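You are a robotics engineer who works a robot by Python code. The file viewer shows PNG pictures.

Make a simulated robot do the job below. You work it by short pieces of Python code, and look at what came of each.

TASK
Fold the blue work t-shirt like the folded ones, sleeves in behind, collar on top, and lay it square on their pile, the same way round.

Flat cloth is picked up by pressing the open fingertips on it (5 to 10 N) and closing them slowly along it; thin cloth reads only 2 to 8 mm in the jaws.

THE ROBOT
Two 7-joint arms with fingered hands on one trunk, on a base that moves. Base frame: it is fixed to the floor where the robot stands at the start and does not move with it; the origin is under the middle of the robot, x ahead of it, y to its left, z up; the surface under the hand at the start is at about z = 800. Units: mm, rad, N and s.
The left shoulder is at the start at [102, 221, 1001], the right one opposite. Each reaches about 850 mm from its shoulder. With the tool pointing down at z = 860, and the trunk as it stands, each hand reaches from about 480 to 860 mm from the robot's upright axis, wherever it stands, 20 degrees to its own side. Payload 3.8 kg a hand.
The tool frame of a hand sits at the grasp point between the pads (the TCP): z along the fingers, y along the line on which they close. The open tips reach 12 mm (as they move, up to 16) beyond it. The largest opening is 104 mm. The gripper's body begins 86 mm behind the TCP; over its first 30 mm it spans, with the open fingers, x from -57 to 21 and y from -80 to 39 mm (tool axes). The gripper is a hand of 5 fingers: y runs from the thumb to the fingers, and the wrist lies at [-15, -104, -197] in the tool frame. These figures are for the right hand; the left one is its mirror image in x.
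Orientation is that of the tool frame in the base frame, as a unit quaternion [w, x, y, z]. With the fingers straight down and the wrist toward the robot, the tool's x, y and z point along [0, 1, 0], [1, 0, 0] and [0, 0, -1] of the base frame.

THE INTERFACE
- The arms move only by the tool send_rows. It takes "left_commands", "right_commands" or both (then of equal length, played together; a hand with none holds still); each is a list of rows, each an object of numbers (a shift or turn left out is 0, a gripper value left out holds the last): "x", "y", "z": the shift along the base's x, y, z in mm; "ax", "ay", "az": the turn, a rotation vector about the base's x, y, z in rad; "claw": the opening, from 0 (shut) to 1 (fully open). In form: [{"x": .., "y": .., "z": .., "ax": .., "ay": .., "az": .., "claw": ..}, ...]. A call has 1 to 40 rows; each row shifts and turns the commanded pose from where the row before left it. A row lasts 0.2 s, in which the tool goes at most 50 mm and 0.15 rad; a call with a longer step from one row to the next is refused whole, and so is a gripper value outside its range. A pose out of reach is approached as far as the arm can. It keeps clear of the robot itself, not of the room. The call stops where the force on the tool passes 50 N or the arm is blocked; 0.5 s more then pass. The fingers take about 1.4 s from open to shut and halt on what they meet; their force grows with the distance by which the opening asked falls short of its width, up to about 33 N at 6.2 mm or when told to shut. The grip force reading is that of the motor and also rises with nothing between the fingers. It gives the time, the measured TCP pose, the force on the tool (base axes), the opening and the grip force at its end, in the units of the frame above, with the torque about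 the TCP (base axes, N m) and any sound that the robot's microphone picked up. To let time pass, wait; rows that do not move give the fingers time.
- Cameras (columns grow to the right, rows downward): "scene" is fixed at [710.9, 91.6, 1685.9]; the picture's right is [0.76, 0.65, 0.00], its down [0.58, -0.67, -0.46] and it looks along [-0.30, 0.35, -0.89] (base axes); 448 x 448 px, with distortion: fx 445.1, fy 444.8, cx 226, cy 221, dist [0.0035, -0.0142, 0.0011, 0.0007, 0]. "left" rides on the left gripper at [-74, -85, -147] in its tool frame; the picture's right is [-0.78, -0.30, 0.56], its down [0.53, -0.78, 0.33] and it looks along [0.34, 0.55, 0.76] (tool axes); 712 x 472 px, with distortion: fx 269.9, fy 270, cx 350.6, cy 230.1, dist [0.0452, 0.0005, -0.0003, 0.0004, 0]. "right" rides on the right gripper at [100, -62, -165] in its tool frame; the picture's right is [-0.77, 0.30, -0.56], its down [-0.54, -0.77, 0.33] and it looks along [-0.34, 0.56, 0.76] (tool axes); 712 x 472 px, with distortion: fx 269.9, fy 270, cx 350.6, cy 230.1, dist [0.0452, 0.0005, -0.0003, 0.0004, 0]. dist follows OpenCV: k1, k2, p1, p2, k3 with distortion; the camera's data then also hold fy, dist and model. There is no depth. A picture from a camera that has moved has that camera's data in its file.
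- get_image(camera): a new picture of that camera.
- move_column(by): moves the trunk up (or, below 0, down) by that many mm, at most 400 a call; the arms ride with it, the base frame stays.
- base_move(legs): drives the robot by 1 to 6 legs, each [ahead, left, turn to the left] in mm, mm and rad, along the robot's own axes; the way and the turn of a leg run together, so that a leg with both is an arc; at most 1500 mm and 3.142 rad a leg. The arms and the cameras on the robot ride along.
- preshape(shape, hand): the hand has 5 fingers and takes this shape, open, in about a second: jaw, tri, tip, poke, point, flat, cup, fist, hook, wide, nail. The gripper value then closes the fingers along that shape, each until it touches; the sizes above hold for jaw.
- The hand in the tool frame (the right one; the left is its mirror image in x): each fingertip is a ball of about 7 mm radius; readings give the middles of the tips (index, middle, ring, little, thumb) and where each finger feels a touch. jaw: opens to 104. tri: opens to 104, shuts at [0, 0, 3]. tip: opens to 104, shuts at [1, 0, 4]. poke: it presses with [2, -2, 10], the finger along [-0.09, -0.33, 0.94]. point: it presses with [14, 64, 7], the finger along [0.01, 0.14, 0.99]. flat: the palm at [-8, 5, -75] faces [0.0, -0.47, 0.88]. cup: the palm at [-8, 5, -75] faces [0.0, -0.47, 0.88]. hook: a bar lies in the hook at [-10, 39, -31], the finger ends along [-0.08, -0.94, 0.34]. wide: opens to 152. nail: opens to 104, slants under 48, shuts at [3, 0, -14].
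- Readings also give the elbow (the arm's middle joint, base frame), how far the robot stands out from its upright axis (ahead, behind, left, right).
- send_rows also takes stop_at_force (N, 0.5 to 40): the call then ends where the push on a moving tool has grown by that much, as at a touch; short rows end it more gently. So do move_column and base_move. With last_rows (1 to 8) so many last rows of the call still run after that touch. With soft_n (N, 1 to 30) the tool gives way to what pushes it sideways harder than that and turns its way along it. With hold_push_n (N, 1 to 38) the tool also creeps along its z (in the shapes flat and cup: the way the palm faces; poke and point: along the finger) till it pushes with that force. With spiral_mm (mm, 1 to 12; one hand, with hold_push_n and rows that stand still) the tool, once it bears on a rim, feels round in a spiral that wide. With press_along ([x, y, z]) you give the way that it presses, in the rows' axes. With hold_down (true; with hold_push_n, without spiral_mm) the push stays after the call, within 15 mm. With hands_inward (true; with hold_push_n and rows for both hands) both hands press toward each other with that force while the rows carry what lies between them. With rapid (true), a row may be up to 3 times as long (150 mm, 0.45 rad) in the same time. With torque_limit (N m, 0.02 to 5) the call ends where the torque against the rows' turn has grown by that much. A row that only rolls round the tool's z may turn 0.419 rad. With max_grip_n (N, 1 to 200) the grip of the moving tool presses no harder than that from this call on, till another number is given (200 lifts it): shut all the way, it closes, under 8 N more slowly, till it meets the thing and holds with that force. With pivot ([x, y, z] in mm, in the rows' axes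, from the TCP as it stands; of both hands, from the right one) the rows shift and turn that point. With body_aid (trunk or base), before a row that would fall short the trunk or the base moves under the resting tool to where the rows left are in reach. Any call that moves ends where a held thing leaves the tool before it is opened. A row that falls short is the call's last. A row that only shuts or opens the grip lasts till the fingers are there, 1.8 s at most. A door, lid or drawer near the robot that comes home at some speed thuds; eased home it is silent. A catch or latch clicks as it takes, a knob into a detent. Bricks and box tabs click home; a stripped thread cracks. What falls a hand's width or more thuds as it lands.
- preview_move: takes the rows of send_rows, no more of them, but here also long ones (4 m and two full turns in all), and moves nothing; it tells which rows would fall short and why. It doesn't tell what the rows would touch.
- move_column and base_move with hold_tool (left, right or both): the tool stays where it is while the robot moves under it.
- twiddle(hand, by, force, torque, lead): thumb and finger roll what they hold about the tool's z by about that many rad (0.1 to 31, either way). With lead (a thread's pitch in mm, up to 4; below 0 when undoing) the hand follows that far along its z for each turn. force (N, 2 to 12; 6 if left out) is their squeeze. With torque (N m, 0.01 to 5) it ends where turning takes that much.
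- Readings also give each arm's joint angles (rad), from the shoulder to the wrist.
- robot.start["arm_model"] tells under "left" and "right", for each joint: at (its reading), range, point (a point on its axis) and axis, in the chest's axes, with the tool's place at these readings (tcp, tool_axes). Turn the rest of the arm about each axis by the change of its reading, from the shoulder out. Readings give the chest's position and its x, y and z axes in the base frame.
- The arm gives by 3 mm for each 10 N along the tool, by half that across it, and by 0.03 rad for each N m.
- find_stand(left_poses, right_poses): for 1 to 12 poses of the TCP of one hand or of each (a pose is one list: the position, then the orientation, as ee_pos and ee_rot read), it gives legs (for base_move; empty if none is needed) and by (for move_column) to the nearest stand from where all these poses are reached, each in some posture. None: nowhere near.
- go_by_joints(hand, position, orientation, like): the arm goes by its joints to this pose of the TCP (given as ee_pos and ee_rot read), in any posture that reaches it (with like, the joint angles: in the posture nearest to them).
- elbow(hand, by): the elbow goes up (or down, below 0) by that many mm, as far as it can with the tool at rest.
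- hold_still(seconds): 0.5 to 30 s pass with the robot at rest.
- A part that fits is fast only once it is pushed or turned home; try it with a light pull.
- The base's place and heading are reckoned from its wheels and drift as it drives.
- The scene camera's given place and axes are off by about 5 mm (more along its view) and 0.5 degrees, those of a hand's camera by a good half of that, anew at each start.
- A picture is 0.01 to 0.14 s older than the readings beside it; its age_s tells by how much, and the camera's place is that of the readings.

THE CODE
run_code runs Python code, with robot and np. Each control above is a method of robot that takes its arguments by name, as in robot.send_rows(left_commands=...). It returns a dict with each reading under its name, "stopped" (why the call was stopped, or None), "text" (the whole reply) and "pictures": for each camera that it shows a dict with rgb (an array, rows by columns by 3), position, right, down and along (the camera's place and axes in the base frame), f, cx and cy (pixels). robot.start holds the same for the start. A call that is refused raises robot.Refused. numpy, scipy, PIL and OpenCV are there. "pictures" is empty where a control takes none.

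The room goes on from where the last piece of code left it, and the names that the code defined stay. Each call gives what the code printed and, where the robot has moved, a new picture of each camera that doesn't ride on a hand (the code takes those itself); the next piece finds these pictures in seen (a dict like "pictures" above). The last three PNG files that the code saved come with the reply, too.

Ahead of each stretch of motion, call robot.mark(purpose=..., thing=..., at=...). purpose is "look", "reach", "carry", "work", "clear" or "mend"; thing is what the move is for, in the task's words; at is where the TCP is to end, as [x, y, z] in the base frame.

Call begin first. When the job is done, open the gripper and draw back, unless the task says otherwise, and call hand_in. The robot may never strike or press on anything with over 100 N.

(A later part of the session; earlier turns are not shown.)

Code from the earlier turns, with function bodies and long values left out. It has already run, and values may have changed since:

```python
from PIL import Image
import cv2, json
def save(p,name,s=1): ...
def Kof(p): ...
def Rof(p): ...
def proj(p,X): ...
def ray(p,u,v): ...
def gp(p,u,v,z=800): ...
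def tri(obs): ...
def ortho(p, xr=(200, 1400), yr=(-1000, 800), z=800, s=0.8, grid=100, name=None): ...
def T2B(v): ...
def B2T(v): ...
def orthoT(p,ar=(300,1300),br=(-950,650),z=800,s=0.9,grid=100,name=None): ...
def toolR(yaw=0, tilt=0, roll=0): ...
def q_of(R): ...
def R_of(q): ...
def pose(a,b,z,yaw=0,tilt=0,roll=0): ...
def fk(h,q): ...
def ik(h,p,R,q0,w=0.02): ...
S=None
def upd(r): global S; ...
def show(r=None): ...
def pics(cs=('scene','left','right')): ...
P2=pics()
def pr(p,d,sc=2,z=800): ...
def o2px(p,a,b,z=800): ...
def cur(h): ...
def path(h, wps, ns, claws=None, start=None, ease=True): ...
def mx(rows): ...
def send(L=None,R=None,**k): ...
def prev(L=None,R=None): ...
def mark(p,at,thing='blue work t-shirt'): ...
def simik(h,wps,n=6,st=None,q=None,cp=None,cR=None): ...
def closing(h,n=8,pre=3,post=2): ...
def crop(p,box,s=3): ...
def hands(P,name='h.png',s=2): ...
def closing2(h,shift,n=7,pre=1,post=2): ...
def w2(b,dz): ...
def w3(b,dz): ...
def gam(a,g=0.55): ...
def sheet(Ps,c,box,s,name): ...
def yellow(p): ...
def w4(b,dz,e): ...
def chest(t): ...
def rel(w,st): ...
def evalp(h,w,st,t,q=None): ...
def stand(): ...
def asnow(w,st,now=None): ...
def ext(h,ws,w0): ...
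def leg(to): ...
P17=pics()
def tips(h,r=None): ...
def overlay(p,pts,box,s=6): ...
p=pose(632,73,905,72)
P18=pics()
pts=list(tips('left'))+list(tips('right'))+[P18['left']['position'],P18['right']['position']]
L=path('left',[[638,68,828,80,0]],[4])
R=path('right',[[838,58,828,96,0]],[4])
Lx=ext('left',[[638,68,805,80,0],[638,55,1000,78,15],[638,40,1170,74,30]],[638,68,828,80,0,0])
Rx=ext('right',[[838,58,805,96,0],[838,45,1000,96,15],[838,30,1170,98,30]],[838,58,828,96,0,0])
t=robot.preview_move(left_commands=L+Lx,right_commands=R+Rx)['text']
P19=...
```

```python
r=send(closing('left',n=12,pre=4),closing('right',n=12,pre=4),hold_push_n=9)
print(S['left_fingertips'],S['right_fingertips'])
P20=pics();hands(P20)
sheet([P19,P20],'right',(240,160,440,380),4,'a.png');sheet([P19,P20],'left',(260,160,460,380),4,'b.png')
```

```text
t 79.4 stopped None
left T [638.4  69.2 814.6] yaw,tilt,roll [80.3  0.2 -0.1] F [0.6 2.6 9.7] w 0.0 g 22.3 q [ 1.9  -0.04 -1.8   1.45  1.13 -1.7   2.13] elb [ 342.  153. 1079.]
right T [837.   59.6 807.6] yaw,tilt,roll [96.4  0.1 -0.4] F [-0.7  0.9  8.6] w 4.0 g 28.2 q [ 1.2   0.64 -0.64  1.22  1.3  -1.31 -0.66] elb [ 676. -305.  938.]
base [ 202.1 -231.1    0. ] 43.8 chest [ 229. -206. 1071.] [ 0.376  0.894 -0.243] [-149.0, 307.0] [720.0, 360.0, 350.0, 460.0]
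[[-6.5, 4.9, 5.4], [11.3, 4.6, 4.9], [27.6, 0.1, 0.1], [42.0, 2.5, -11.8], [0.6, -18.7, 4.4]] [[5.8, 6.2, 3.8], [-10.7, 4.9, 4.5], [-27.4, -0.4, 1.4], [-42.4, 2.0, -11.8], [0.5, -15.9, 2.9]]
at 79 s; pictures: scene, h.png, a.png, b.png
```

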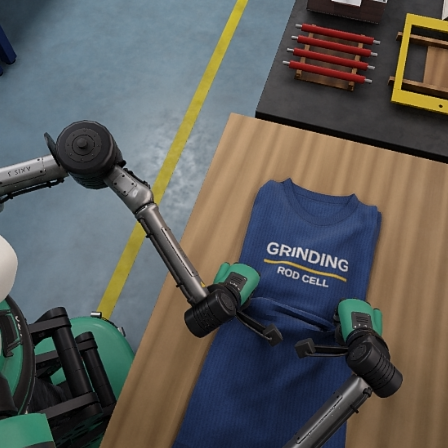

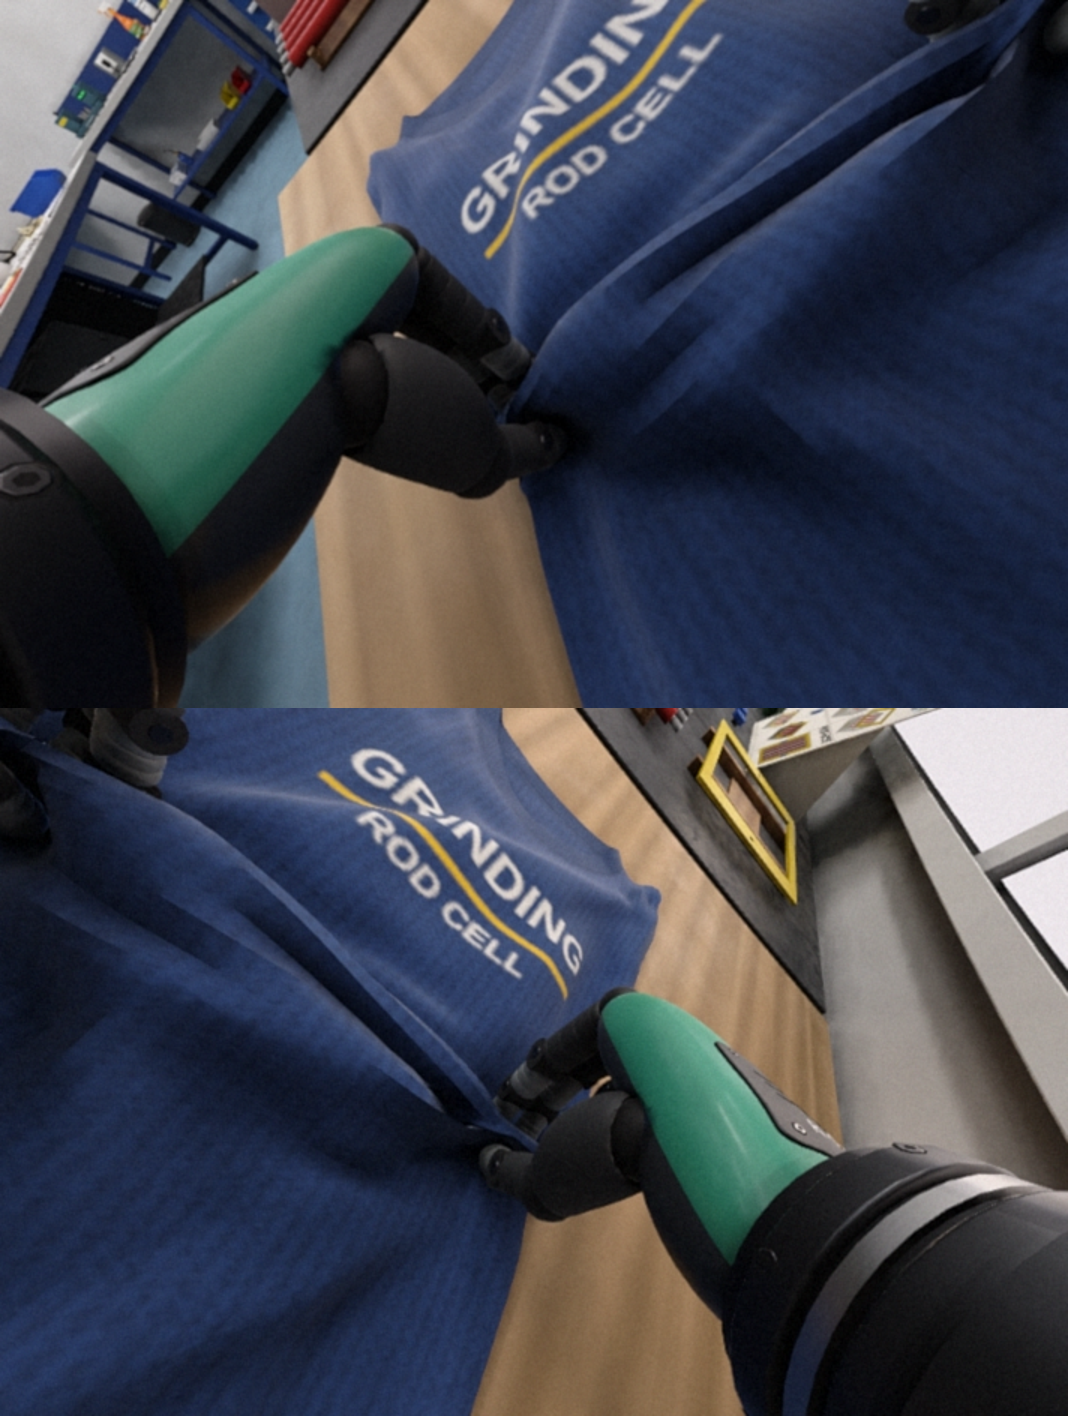

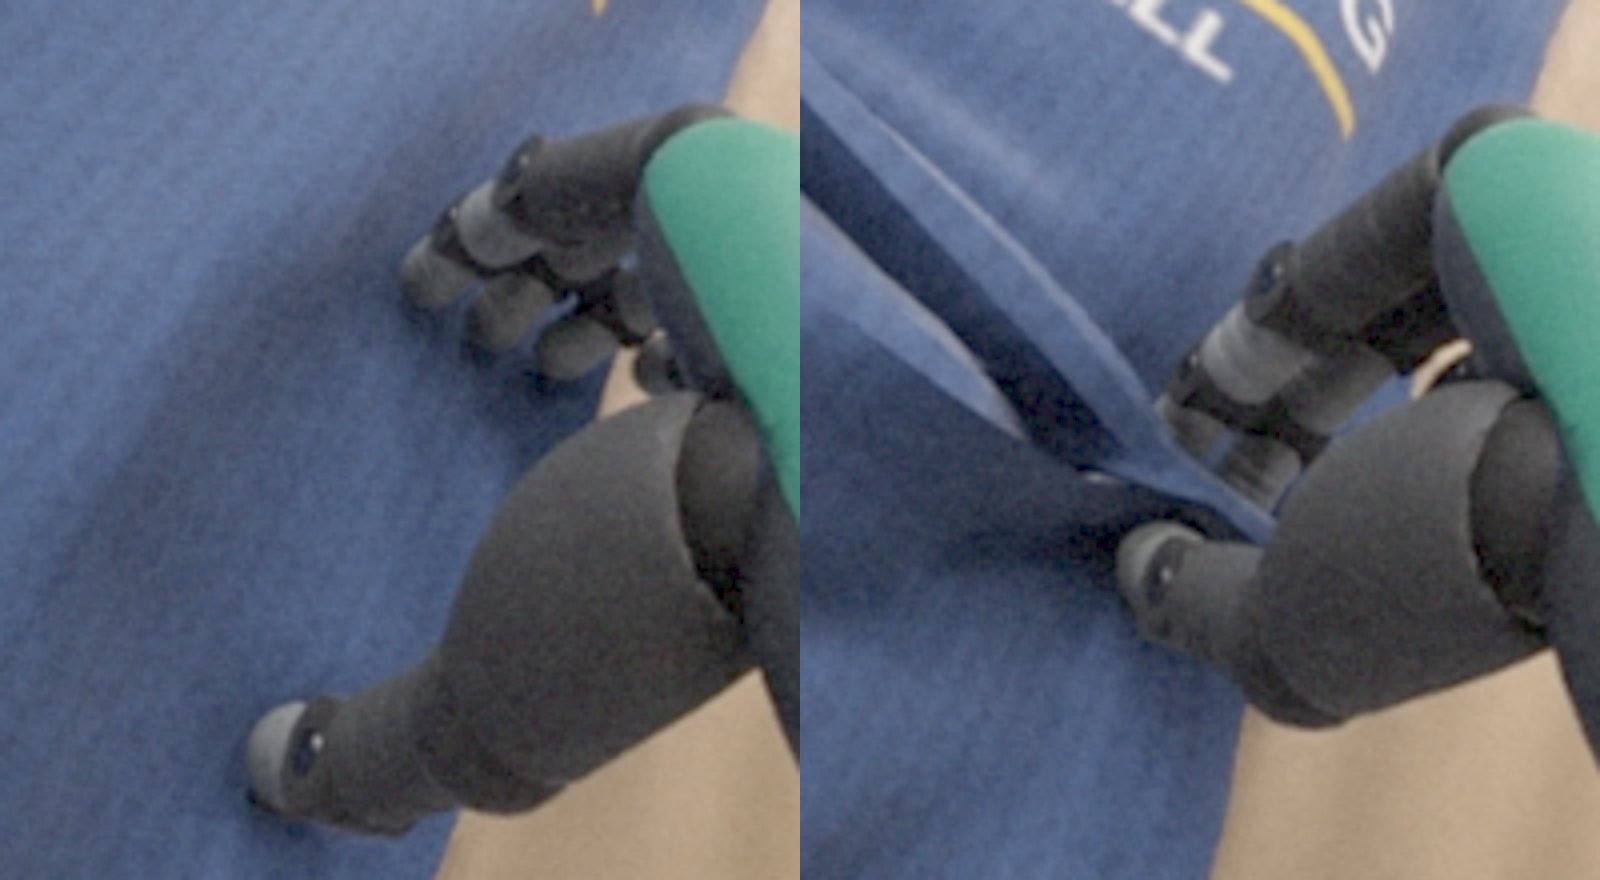

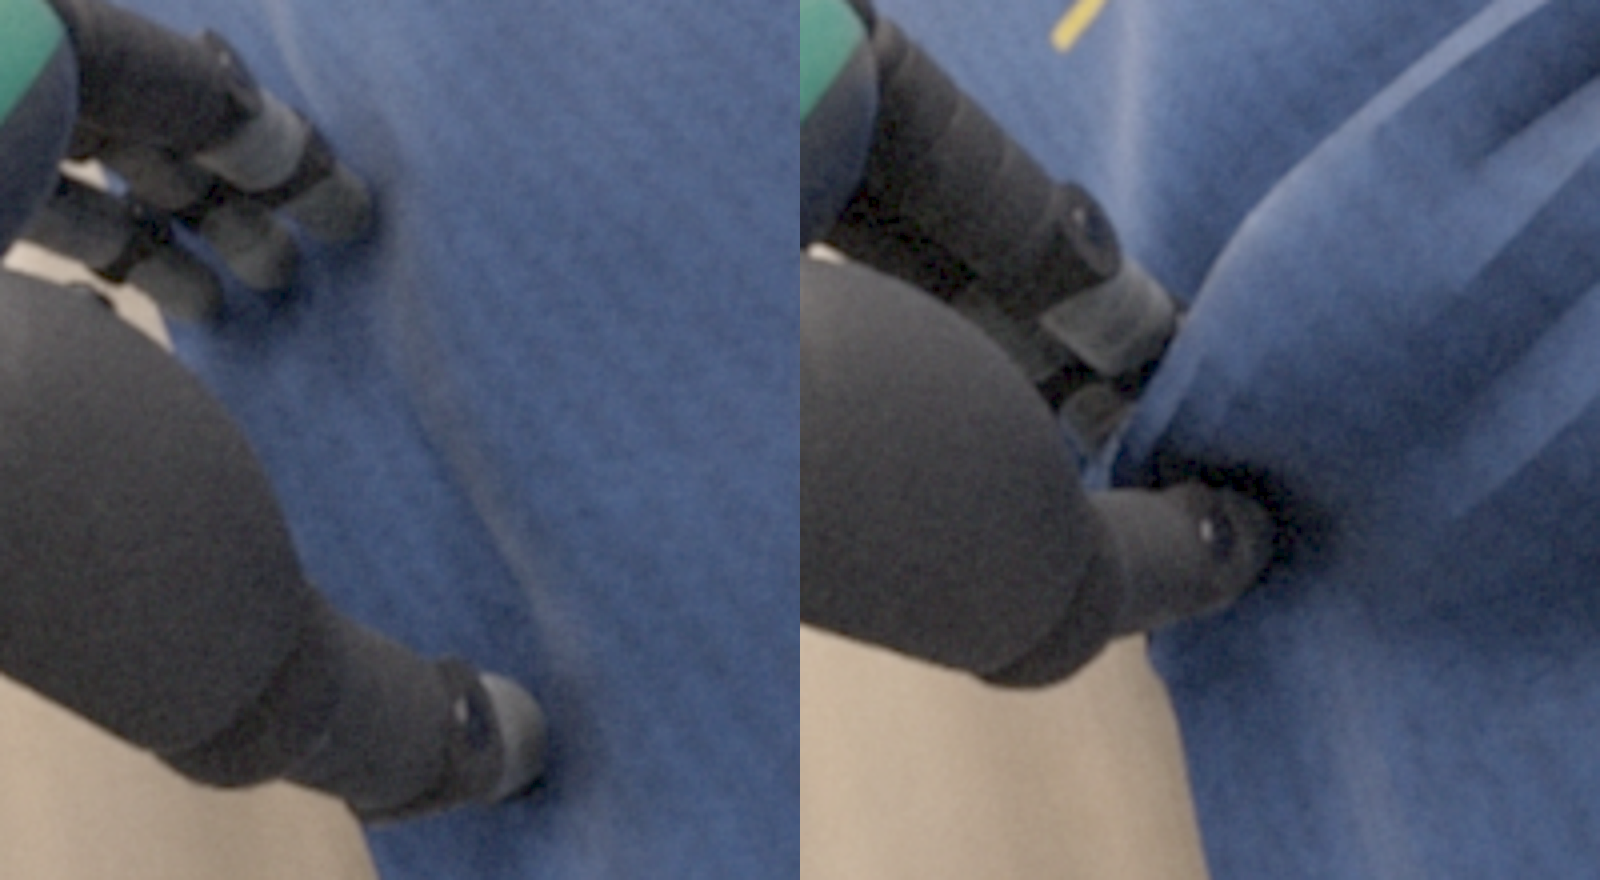

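```python
mark('work',[638,62,960])
L=[{'claw':0.}]*2+path('left',[[638,68,832,80,1],[638,62,960,79,12]],[3,6]);R=[{'claw':0.}]*2+path('right',[[837,58,825,96,1],[837,52,954,96,12]],[3,6])
prev(L,R);send(L,R)
print(S['left_fingertips'],S['right_fingertips'])
P21=pics();hands(P21)
Image.fromarray(gam(crop(P21['scene'],(140,140,440,448),4),0.7)).save('b.png')
```

```text
[(np.float64(30.9), np.float64(0.049)), (np.float64(31.2), np.float64(0.048))] every row is in reach
left fingertips at the last pose, as now bent (base frame): [[567.0, 314.0, 951.0], [550.0, 311.0, 951.0], [535.0, 302.0, 955.0], [521.0, 299.0, 967.0], [566.0, 292.0, 947.0]]
right fingertips at the last pose, as now bent (base frame): [[741.0, 381.0, 945.0], [756.0, 388.0, 945.0], [774.0, 392.0, 946.0], [787.0, 399.0, 959.0], [756.0, 366.0, 941.0]]
t 82.2 stopped None
left T [637.9  60.3 954.8] yaw,tilt,roll [78.7 11.7  0.2] F [ 0.2 -0.4 -0.2] w 0.0 g 33.3 q [ 2.11 -0.08 -1.65  1.48  1.13 -1.94  2.03] elb [ 342.  134. 1143.]
right T [838.4  49.9 947.9] yaw,tilt,roll [95.8 11.6  0.3] F [-0.3  0.   0.1] w 0.0 g 33.0 q [ 1.29  0.71 -0.48  1.34  1.44 -1.41 -0.58] elb [ 689. -321.  969.]
base [ 202.  -231.2    0. ] 43.8 chest [ 231. -205. 1071.] [ 0.376  0.894 -0.244] [-149.0, 307.0] [710.0, 360.0, 350.0, 470.0]
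[[-6.3, 3.5, 5.4], [12.2, 4.3, 4.8], [29.1, 2.2, 1.2], [42.0, 2.5, -11.8], [0.1, -13.4, 4.1]] [[6.6, 4.6, 5.9], [-11.2, 4.4, 5.9], [-27.1, 1.2, 0.1], [-42.4, 2.0, -11.8], [-0.5, -13.7, 2.9]]
at 82 s; pictures: scene, h.png, b.png
```

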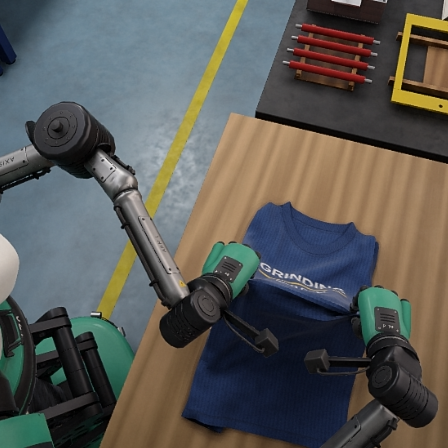

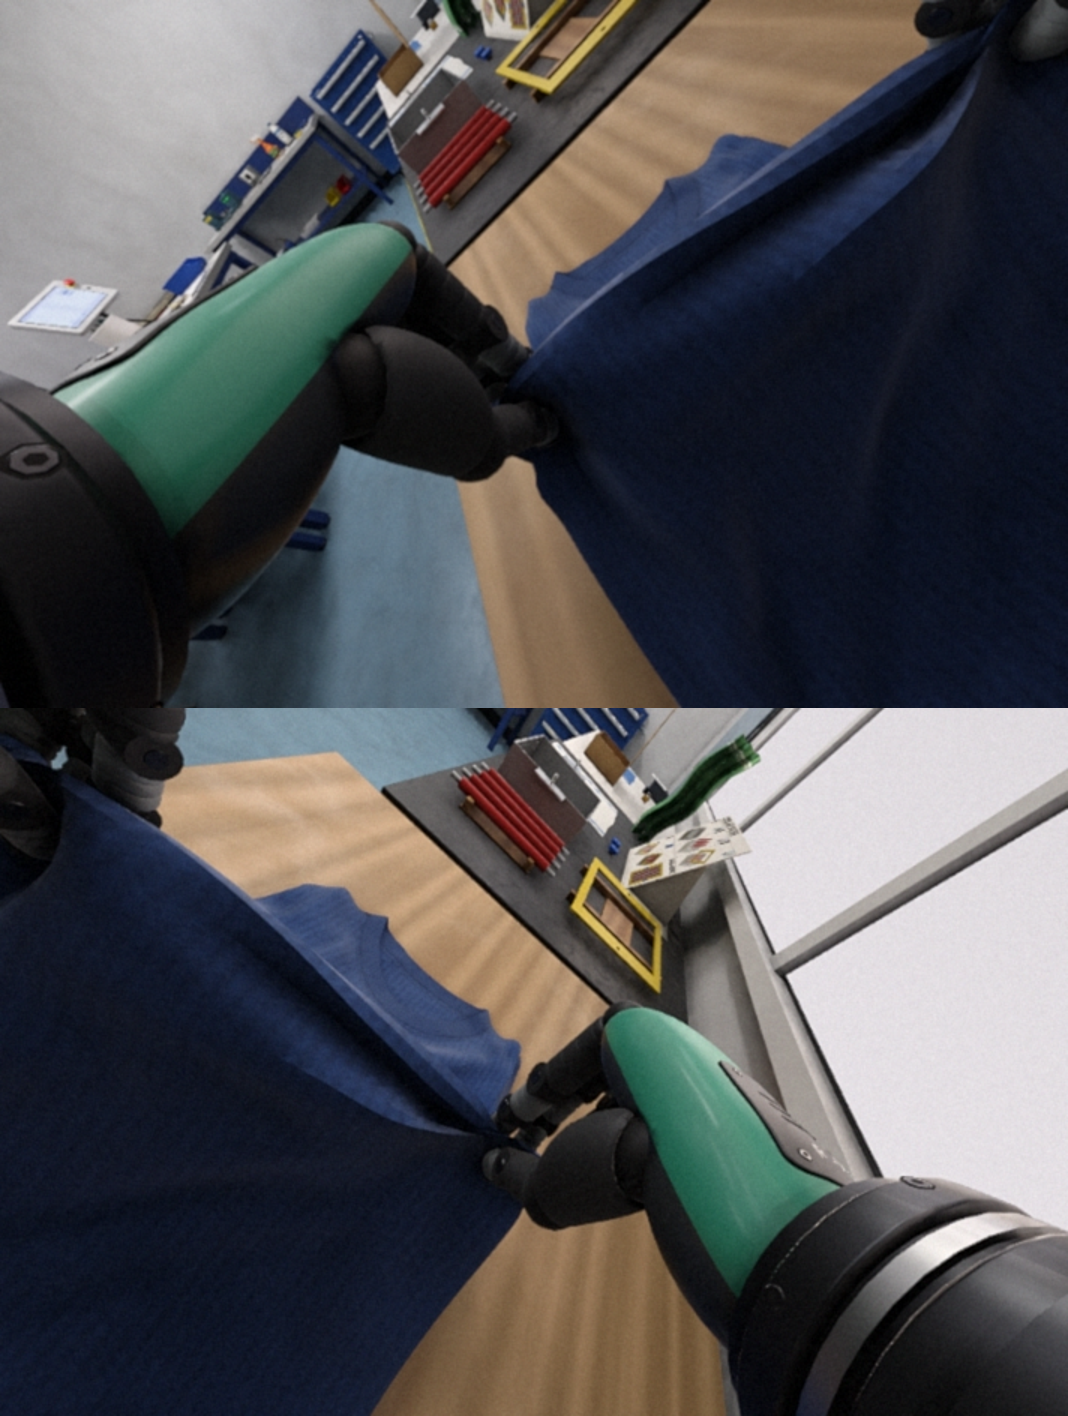

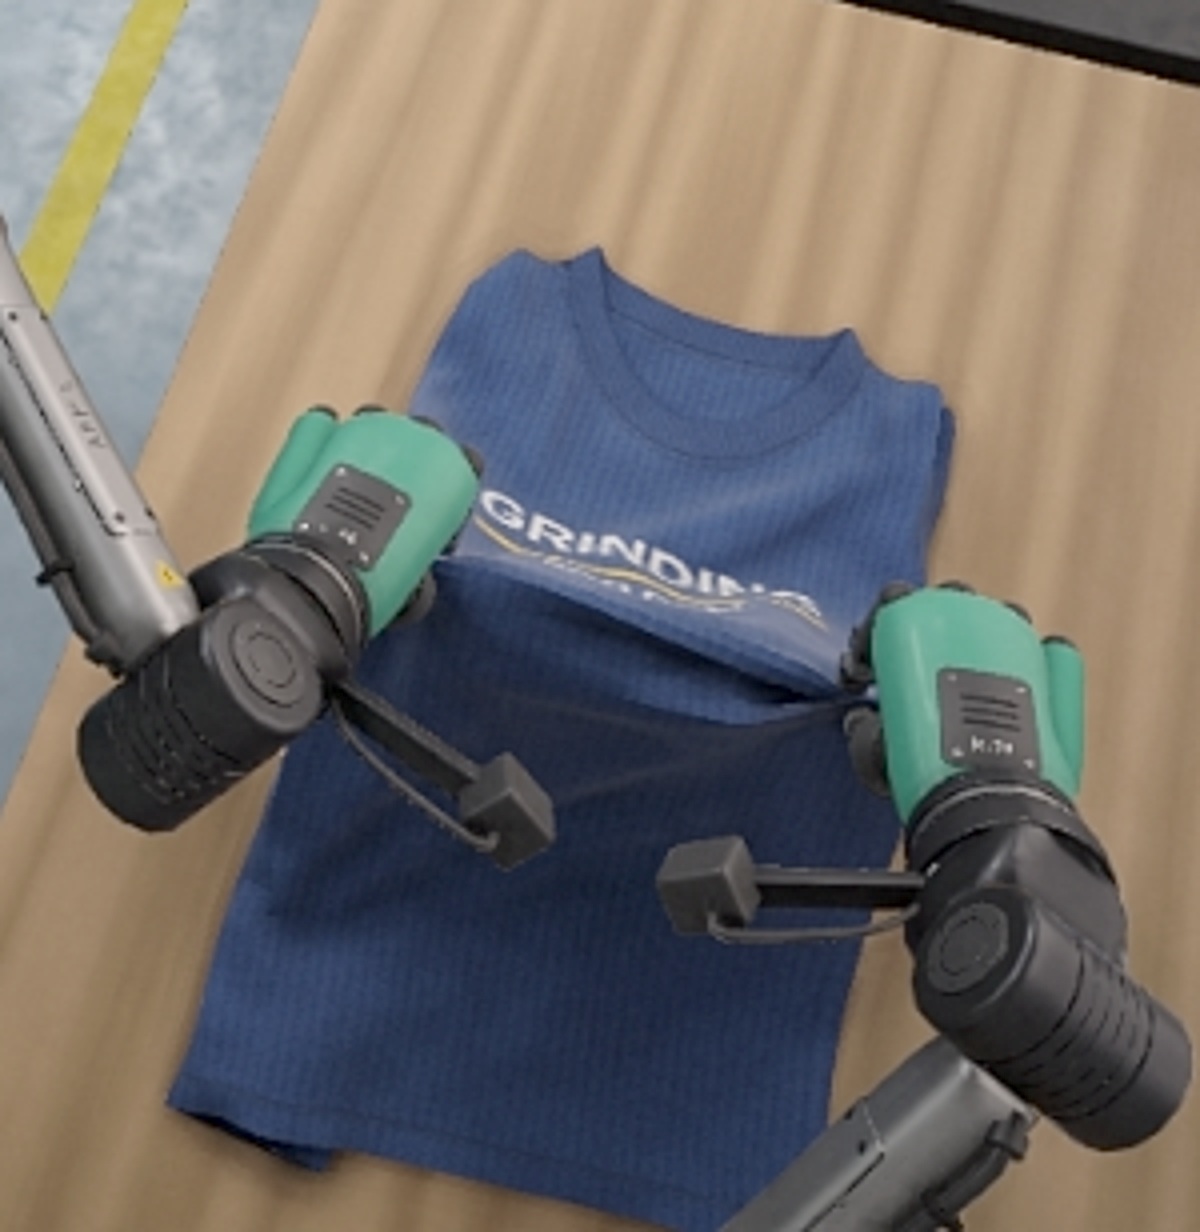

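```python
mark('work',[638,45,1195])
L=path('left',[[638,45,1140,74,30]],[9]);R=path('right',[[838,35,1133,98,30]],[9])
t=robot.preview_move(left_commands=L,right_commands=R)['text'];print(t)
if t.startswith('every'):
    send(L,R)
    r=upd(robot.move_column(by=55));show()
    P22=pics();hands(P22)
    Image.fromarray(gam(crop(P22['scene'],(140,140,448,448),4),0.7)).save('b.png')
```

```text
every row is in reach
left fingertips at the last pose, as now bent (base frame): [[573.0, 301.0, 1138.0], [555.0, 299.0, 1138.0], [540.0, 293.0, 1140.0], [527.0, 285.0, 1151.0], [569.0, 285.0, 1130.0]]
right fingertips at the last pose, as now bent (base frame): [[745.0, 366.0, 1131.0], [761.0, 375.0, 1129.0], [778.0, 380.0, 1132.0], [794.0, 383.0, 1144.0], [760.0, 356.0, 1123.0]]
t 84.6 stopped None
left T [ 638.5   45.5 1139.7] yaw,tilt,roll [74. 30. -0.] F [-0.4 -0.2 -0.6] w 0.0 g 33.0 q [ 2.55 -0.17 -1.64  1.37  1.2  -1.97  1.79] elb [ 313.   71. 1249.]
right T [ 837.3   35.  1132.6] yaw,tilt,roll [98.1 30.3  0.1] F [-0.8  0.  -0.7] w 0.0 g 33.1 q [ 1.53  0.7  -0.33  1.25  1.61 -1.46 -0.56] elb [ 702. -310. 1023.]
base [ 202.  -231.2    0. ] 43.8 chest [ 231. -205. 1071.] [ 0.376  0.894 -0.244] [-149.0, 307.0] [690.0, 360.0, 350.0, 470.0]
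t 85.9 stopped None
left T [ 639.8   46.3 1193.4] yaw,tilt,roll [74.  30.4 -0.1] F [ 0.2  0.4 -0.8] w 0.0 g 33.5 q [ 2.33 -0.18 -1.58  1.32  1.02 -2.01  1.73] elb [ 313.   70. 1284.]
right T [ 838.2   36.5 1185.8] yaw,tilt,roll [98.2 30.3  0.1] F [-0.8  0.2 -0.1] w 0.0 g 33.1 q [ 1.45  0.53 -0.16  1.14  1.4  -1.56 -0.64] elb [ 678. -283. 1081.]
base [ 202.2 -231.1    0. ] 43.8 chest [ 216. -221. 1131.] [ 0.382  0.909 -0.167] [-204.0, 252.0] [690.0, 360.0, 350.0, 460.0]
at 86 s; pictures: scene, h.png, b.png
```

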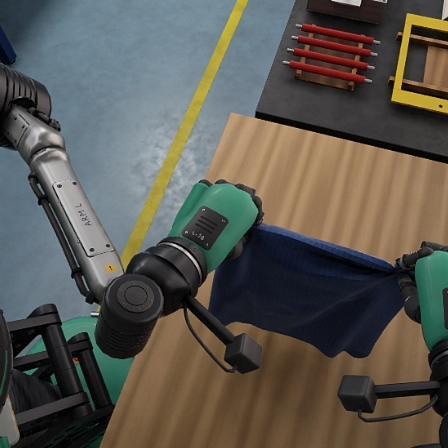

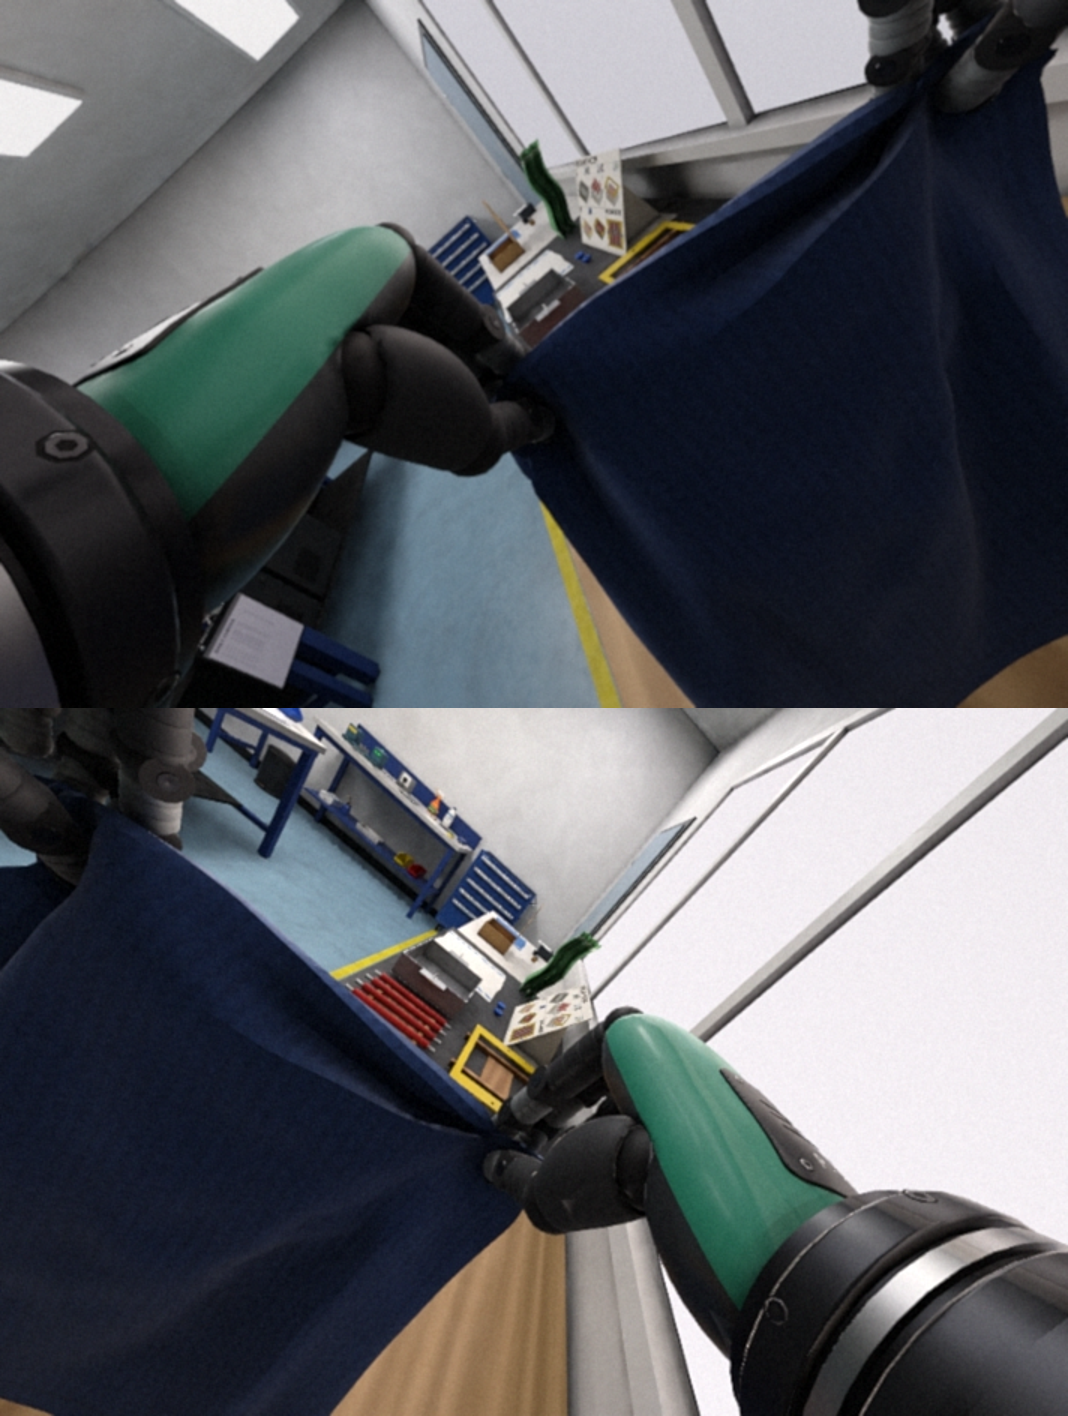

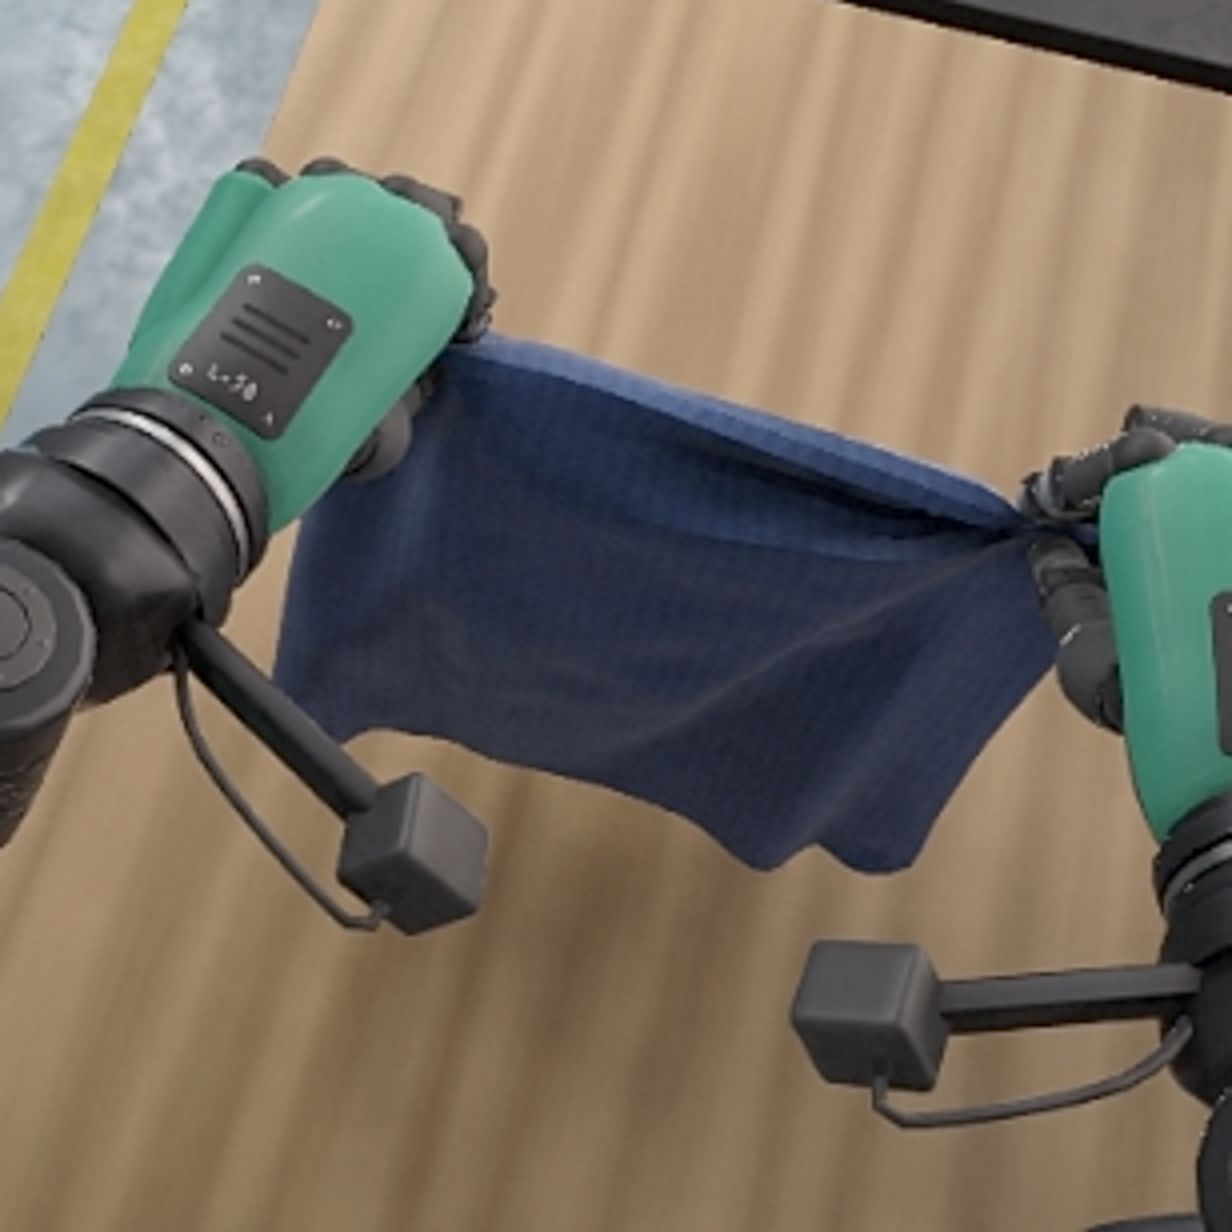

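```python
S2=(55,-430,0)
def pair(c,phi,z,tilt,d=203,toe=(-14,8),da=-3,dz=-3):
    f=np.array([np.cos(np.radians(phi)),np.sin(np.radians(phi))]);l=np.array([-f[1],f[0]]);c=np.array(c,float)
    return np.r_[c+l*d/2,z,phi+toe[0],tilt,0],np.r_[c-l*d/2+f*da,z+dz,phi+toe[1],tilt,0]
cl,cr=cur('left'),cur('right')
el,er_=[asnow(w,S2) for w in pair((655,-485),0,1200,12)]
print(el,er_)
c0=(cl[:2]+cr[:2])/2;c1=(el[:2]+er_[:2])/2;v0=cr[:2]-cl[:2];v1=er_[:2]-el[:2]
a0_,a1_=np.arctan2(v0[1],v0[0]),np.arctan2(v1[1],v1[0])
WL=[];WR=[]
for s in np.linspace(0,1,5)[1:]:
    c=c0+(c1-c0)*s;an=a0_+(a1_-a0_)*s;d=np.linalg.norm(v0)*(1-s)+np.linalg.norm(v1)*s;v=d/2*np.array([np.cos(an),np.sin(an)])
    wl=cl+(el-cl)*s;wr=cr+(er_-cr)*s;wl[:2]=c-v;wr[:2]=c+v
    wl[4]=cl[4]+(el[4]-cl[4])*s**2;wr[4]=cr[4]+(er_[4]-cr[4])*s**2
    WL.append(wl);WR.append(wr)
L=path('left',WL,[3]*4);R=path('right',WR,[3]*4)
prev(L,R)
lay=[((800,-485),1195,25),((885,-485),1175,33),((870,-485),1145,30),((700,-485),990,12),((590,-485),895,15),((535,-485),865,20)]
ws=[[asnow(w,S2) for w in pair(c,0,z,t)] for c,z,t in lay]
prev(L+ext('left',[w[0] for w in ws],el),R+ext('right',[w[1] for w in ws],er_))
```

```text
[ 603.09433292  217.68516464 1200.           29.79335781   12.
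    0.        ] [ 741.41688942   69.07537234 1197.           51.79335781   12.
    0.        ]
[(np.float64(17.8), np.float64(0.09)), (np.float64(11.8), np.float64(0.093))] every row is in reach
left fingertips at the last pose, as now bent (base frame): [[474.0, 437.0, 1197.0], [460.0, 448.0, 1197.0], [446.0, 456.0, 1201.0], [433.0, 462.0, 1213.0], [459.0, 427.0, 1195.0]]
right fingertips at the last pose, as now bent (base frame): [[648.0, 364.0, 1195.0], [665.0, 359.0, 1193.0], [681.0, 350.0, 1197.0], [694.0, 344.0, 1211.0], [649.0, 345.0, 1193.0]]
[(np.float64(130.5), np.float64(0.168)), (np.float64(130.5), np.float64(0.168))] every row is in reach
left fingertips at the last pose, as now bent (base frame): [[428.0, 327.0, 863.0], [414.0, 338.0, 863.0], [399.0, 345.0, 866.0], [385.0, 350.0, 878.0], [413.0, 318.0, 858.0]]
right fingertips at the last pose, as now bent (base frame): [[602.0, 254.0, 861.0], [619.0, 249.0, 859.0], [634.0, 240.0, 863.0], [647.0, 232.0, 876.0], [603.0, 235.0, 857.0]]
at 88 s; pictures: scene
```

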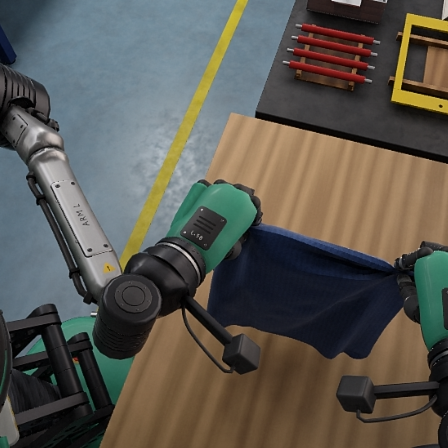

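```python
mark('carry',[535,-384,865])
send(L,R)
P23=pics()
Image.fromarray(gam(crop(P23['scene'],(110,60,448,400),3),0.7)).save('b.png')
ok=abs(S['left_ft_force'][2])>0.2 and np.linalg.norm(S['left_ft_force'])<6
if ok:
    r=upd(robot.base_move(legs=[leg(S2)]));show()
    P24=pics();hands(P24)
    Image.fromarray(np.hstack([gam(orthoT(P24[c],ar=(450,1300),br=(-950,-150),z=832,s=0.9,grid=50),.7) for c in ['left','right']])).save('a.png')
```

```text
t 90.7 stopped None
left T [ 601.6  216.5 1200.8] yaw,tilt,roll [29.6 11.7  0.1] F [ 0.4 -0.5 -0.9] w 0.0 g 32.7 q [ 2.22  0.55 -1.49  1.5   1.39 -1.3   0.78] elb [ 170.  218. 1250.]
right T [ 740.8   68.5 1198.5] yaw,tilt,roll [51.9 11.9 -0.1] F [-0.6  0.4 -0.6] w 0.0 g 32.8 q [ 1.57  0.45 -0.54  1.62  0.76 -1.82  0.46] elb [ 670. -248. 1105.]
base [ 202.  -231.2    0. ] 43.8 chest [ 215. -221. 1130.] [ 0.382  0.909 -0.167] [-204.0, 252.0] [640.0, 360.0, 420.0, 410.0]
t 93.9 stopped None
left T [ 652.6 -375.8 1201.5] yaw,tilt,roll [-13.3  11.7   0.1] F [-0.3 -0.5 -0.9] w 0.0 g 32.8 q [ 2.22  0.55 -1.49  1.5   1.39 -1.3   0.78] elb [ 339.  -81. 1251.]
right T [ 652.9 -579.2 1199.4] yaw,tilt,roll [ 8.9 12.  -0.1] F [-0.2  0.3 -0.3] w 0.0 g 33.0 q [ 1.57  0.45 -0.54  1.62  0.76 -1.83  0.46] elb [ 386. -762. 1105.]
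base [  56.3 -432.9    0. ] 0.7 chest [  72. -433. 1131.] [ 0.899  0.405 -0.166] [-204.0, 252.0] [640.0, 380.0, 420.0, 410.0]
at 94 s; pictures: scene, b.png, h.png, a.png
```

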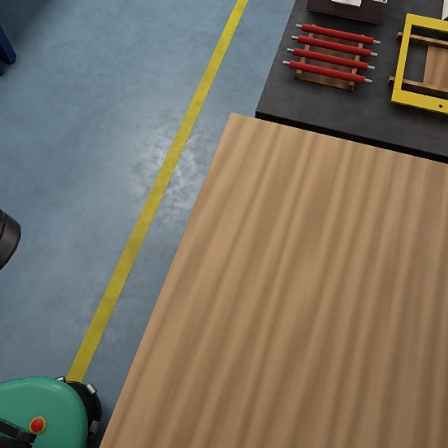

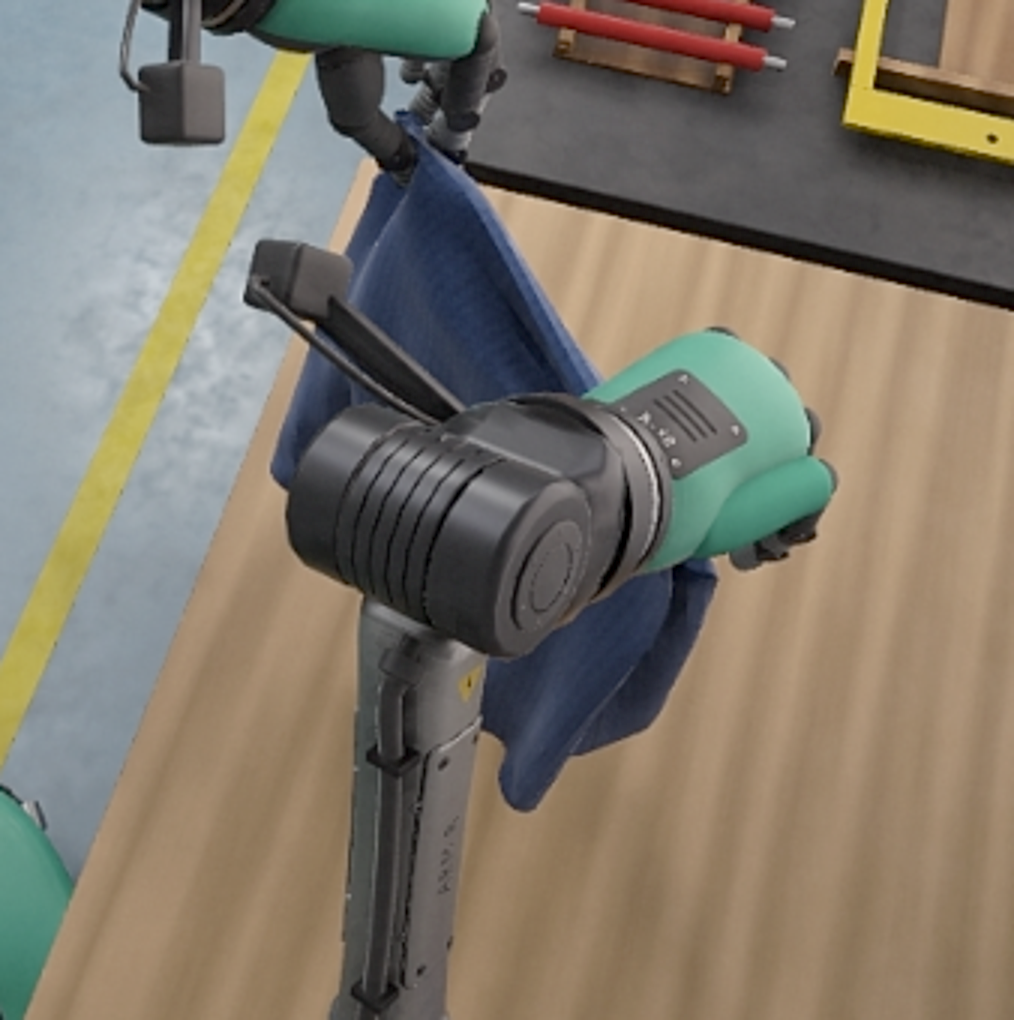

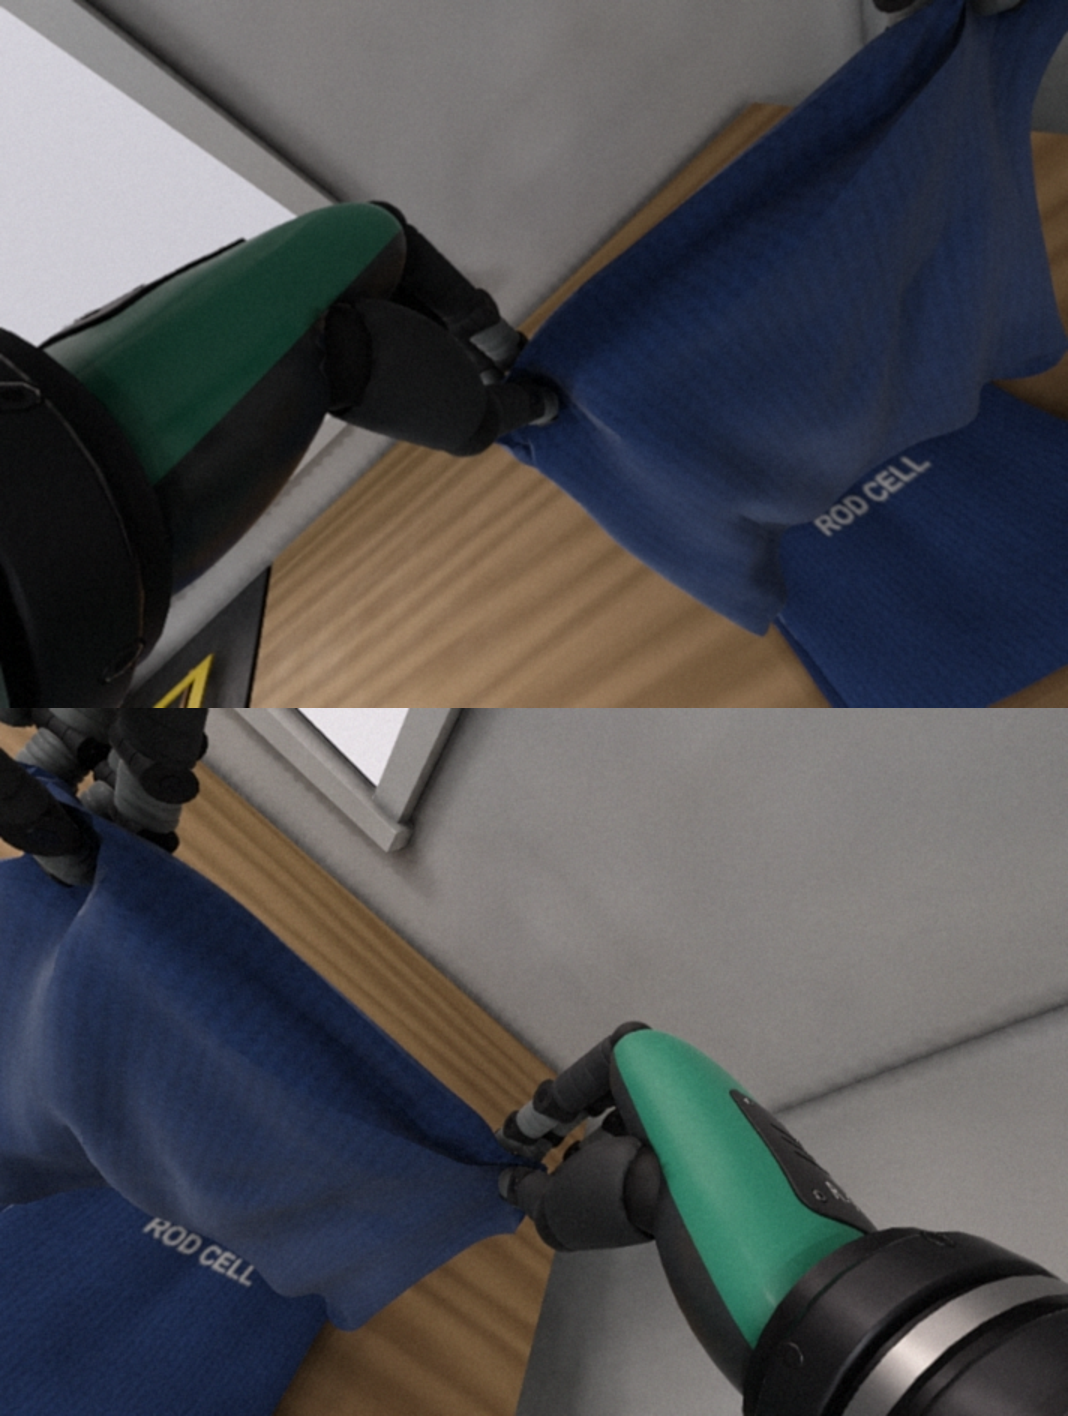

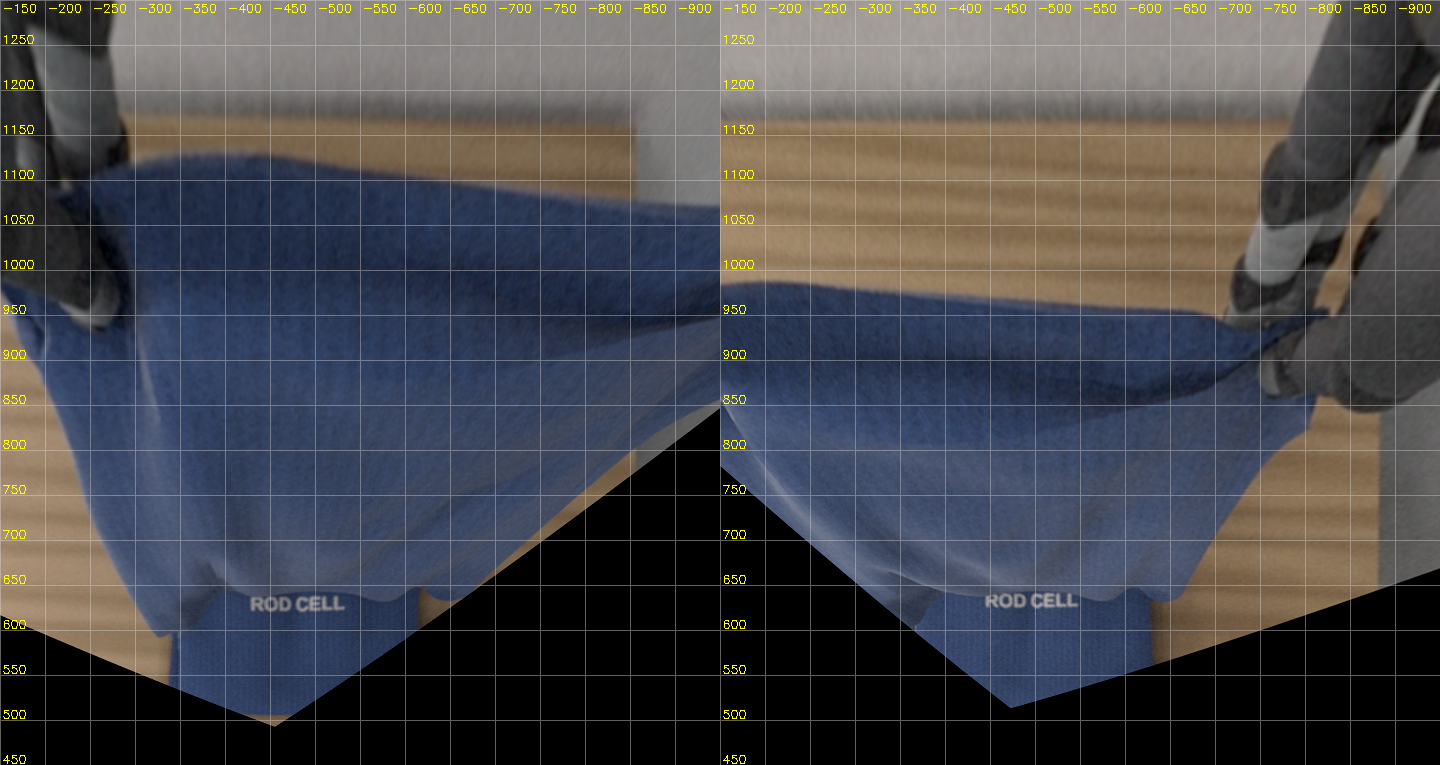

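```python
Image.fromarray(np.vstack([overlay(P24['left'],np.r_[tips('left'),tips('right')],(300,0,712,472),3)])).save('a.png')
Image.fromarray(np.vstack([overlay(P24['right'],np.r_[tips('left'),tips('right')],(0,0,412,472),3)])).save('b.png')
pL=P24['left'];pR=dict(P24['right'])
print(B2T(pL['position']),B2T(pR['position']))
pR['position']=pR['position']+T2B([-4,16,0])
for l,r_ in [((1058,365),(349,1330)),((975,420),(283,1295)),((984,385),(323,1294))]:
    X,e=tri([(pL,l[0]/1.5,l[1]/1.5),(pR,r_[0]/1.5,(r_[1]-708)/1.5)]);print(B2T(X).round(),np.round(e,1))
for z in [870,890,910]: print(B2T(gp(pL,765/1.5,635/1.5,z)).round())
```

```text
[ 525.90462521 -418.11826698 1322.6       ] [ 540.9938703  -505.94972309 1347.7       ]
[ 618. -621.  895.] [0.7 0.7]
[ 610. -550.  930.] [0.8 0.8]
[ 627. -580.  913.] [0.4 0.4]
[ 586. -335.  870.]
[ 584. -339.  890.]
[ 581. -343.  910.]
at 94 s; pictures: a.png, b.png
```

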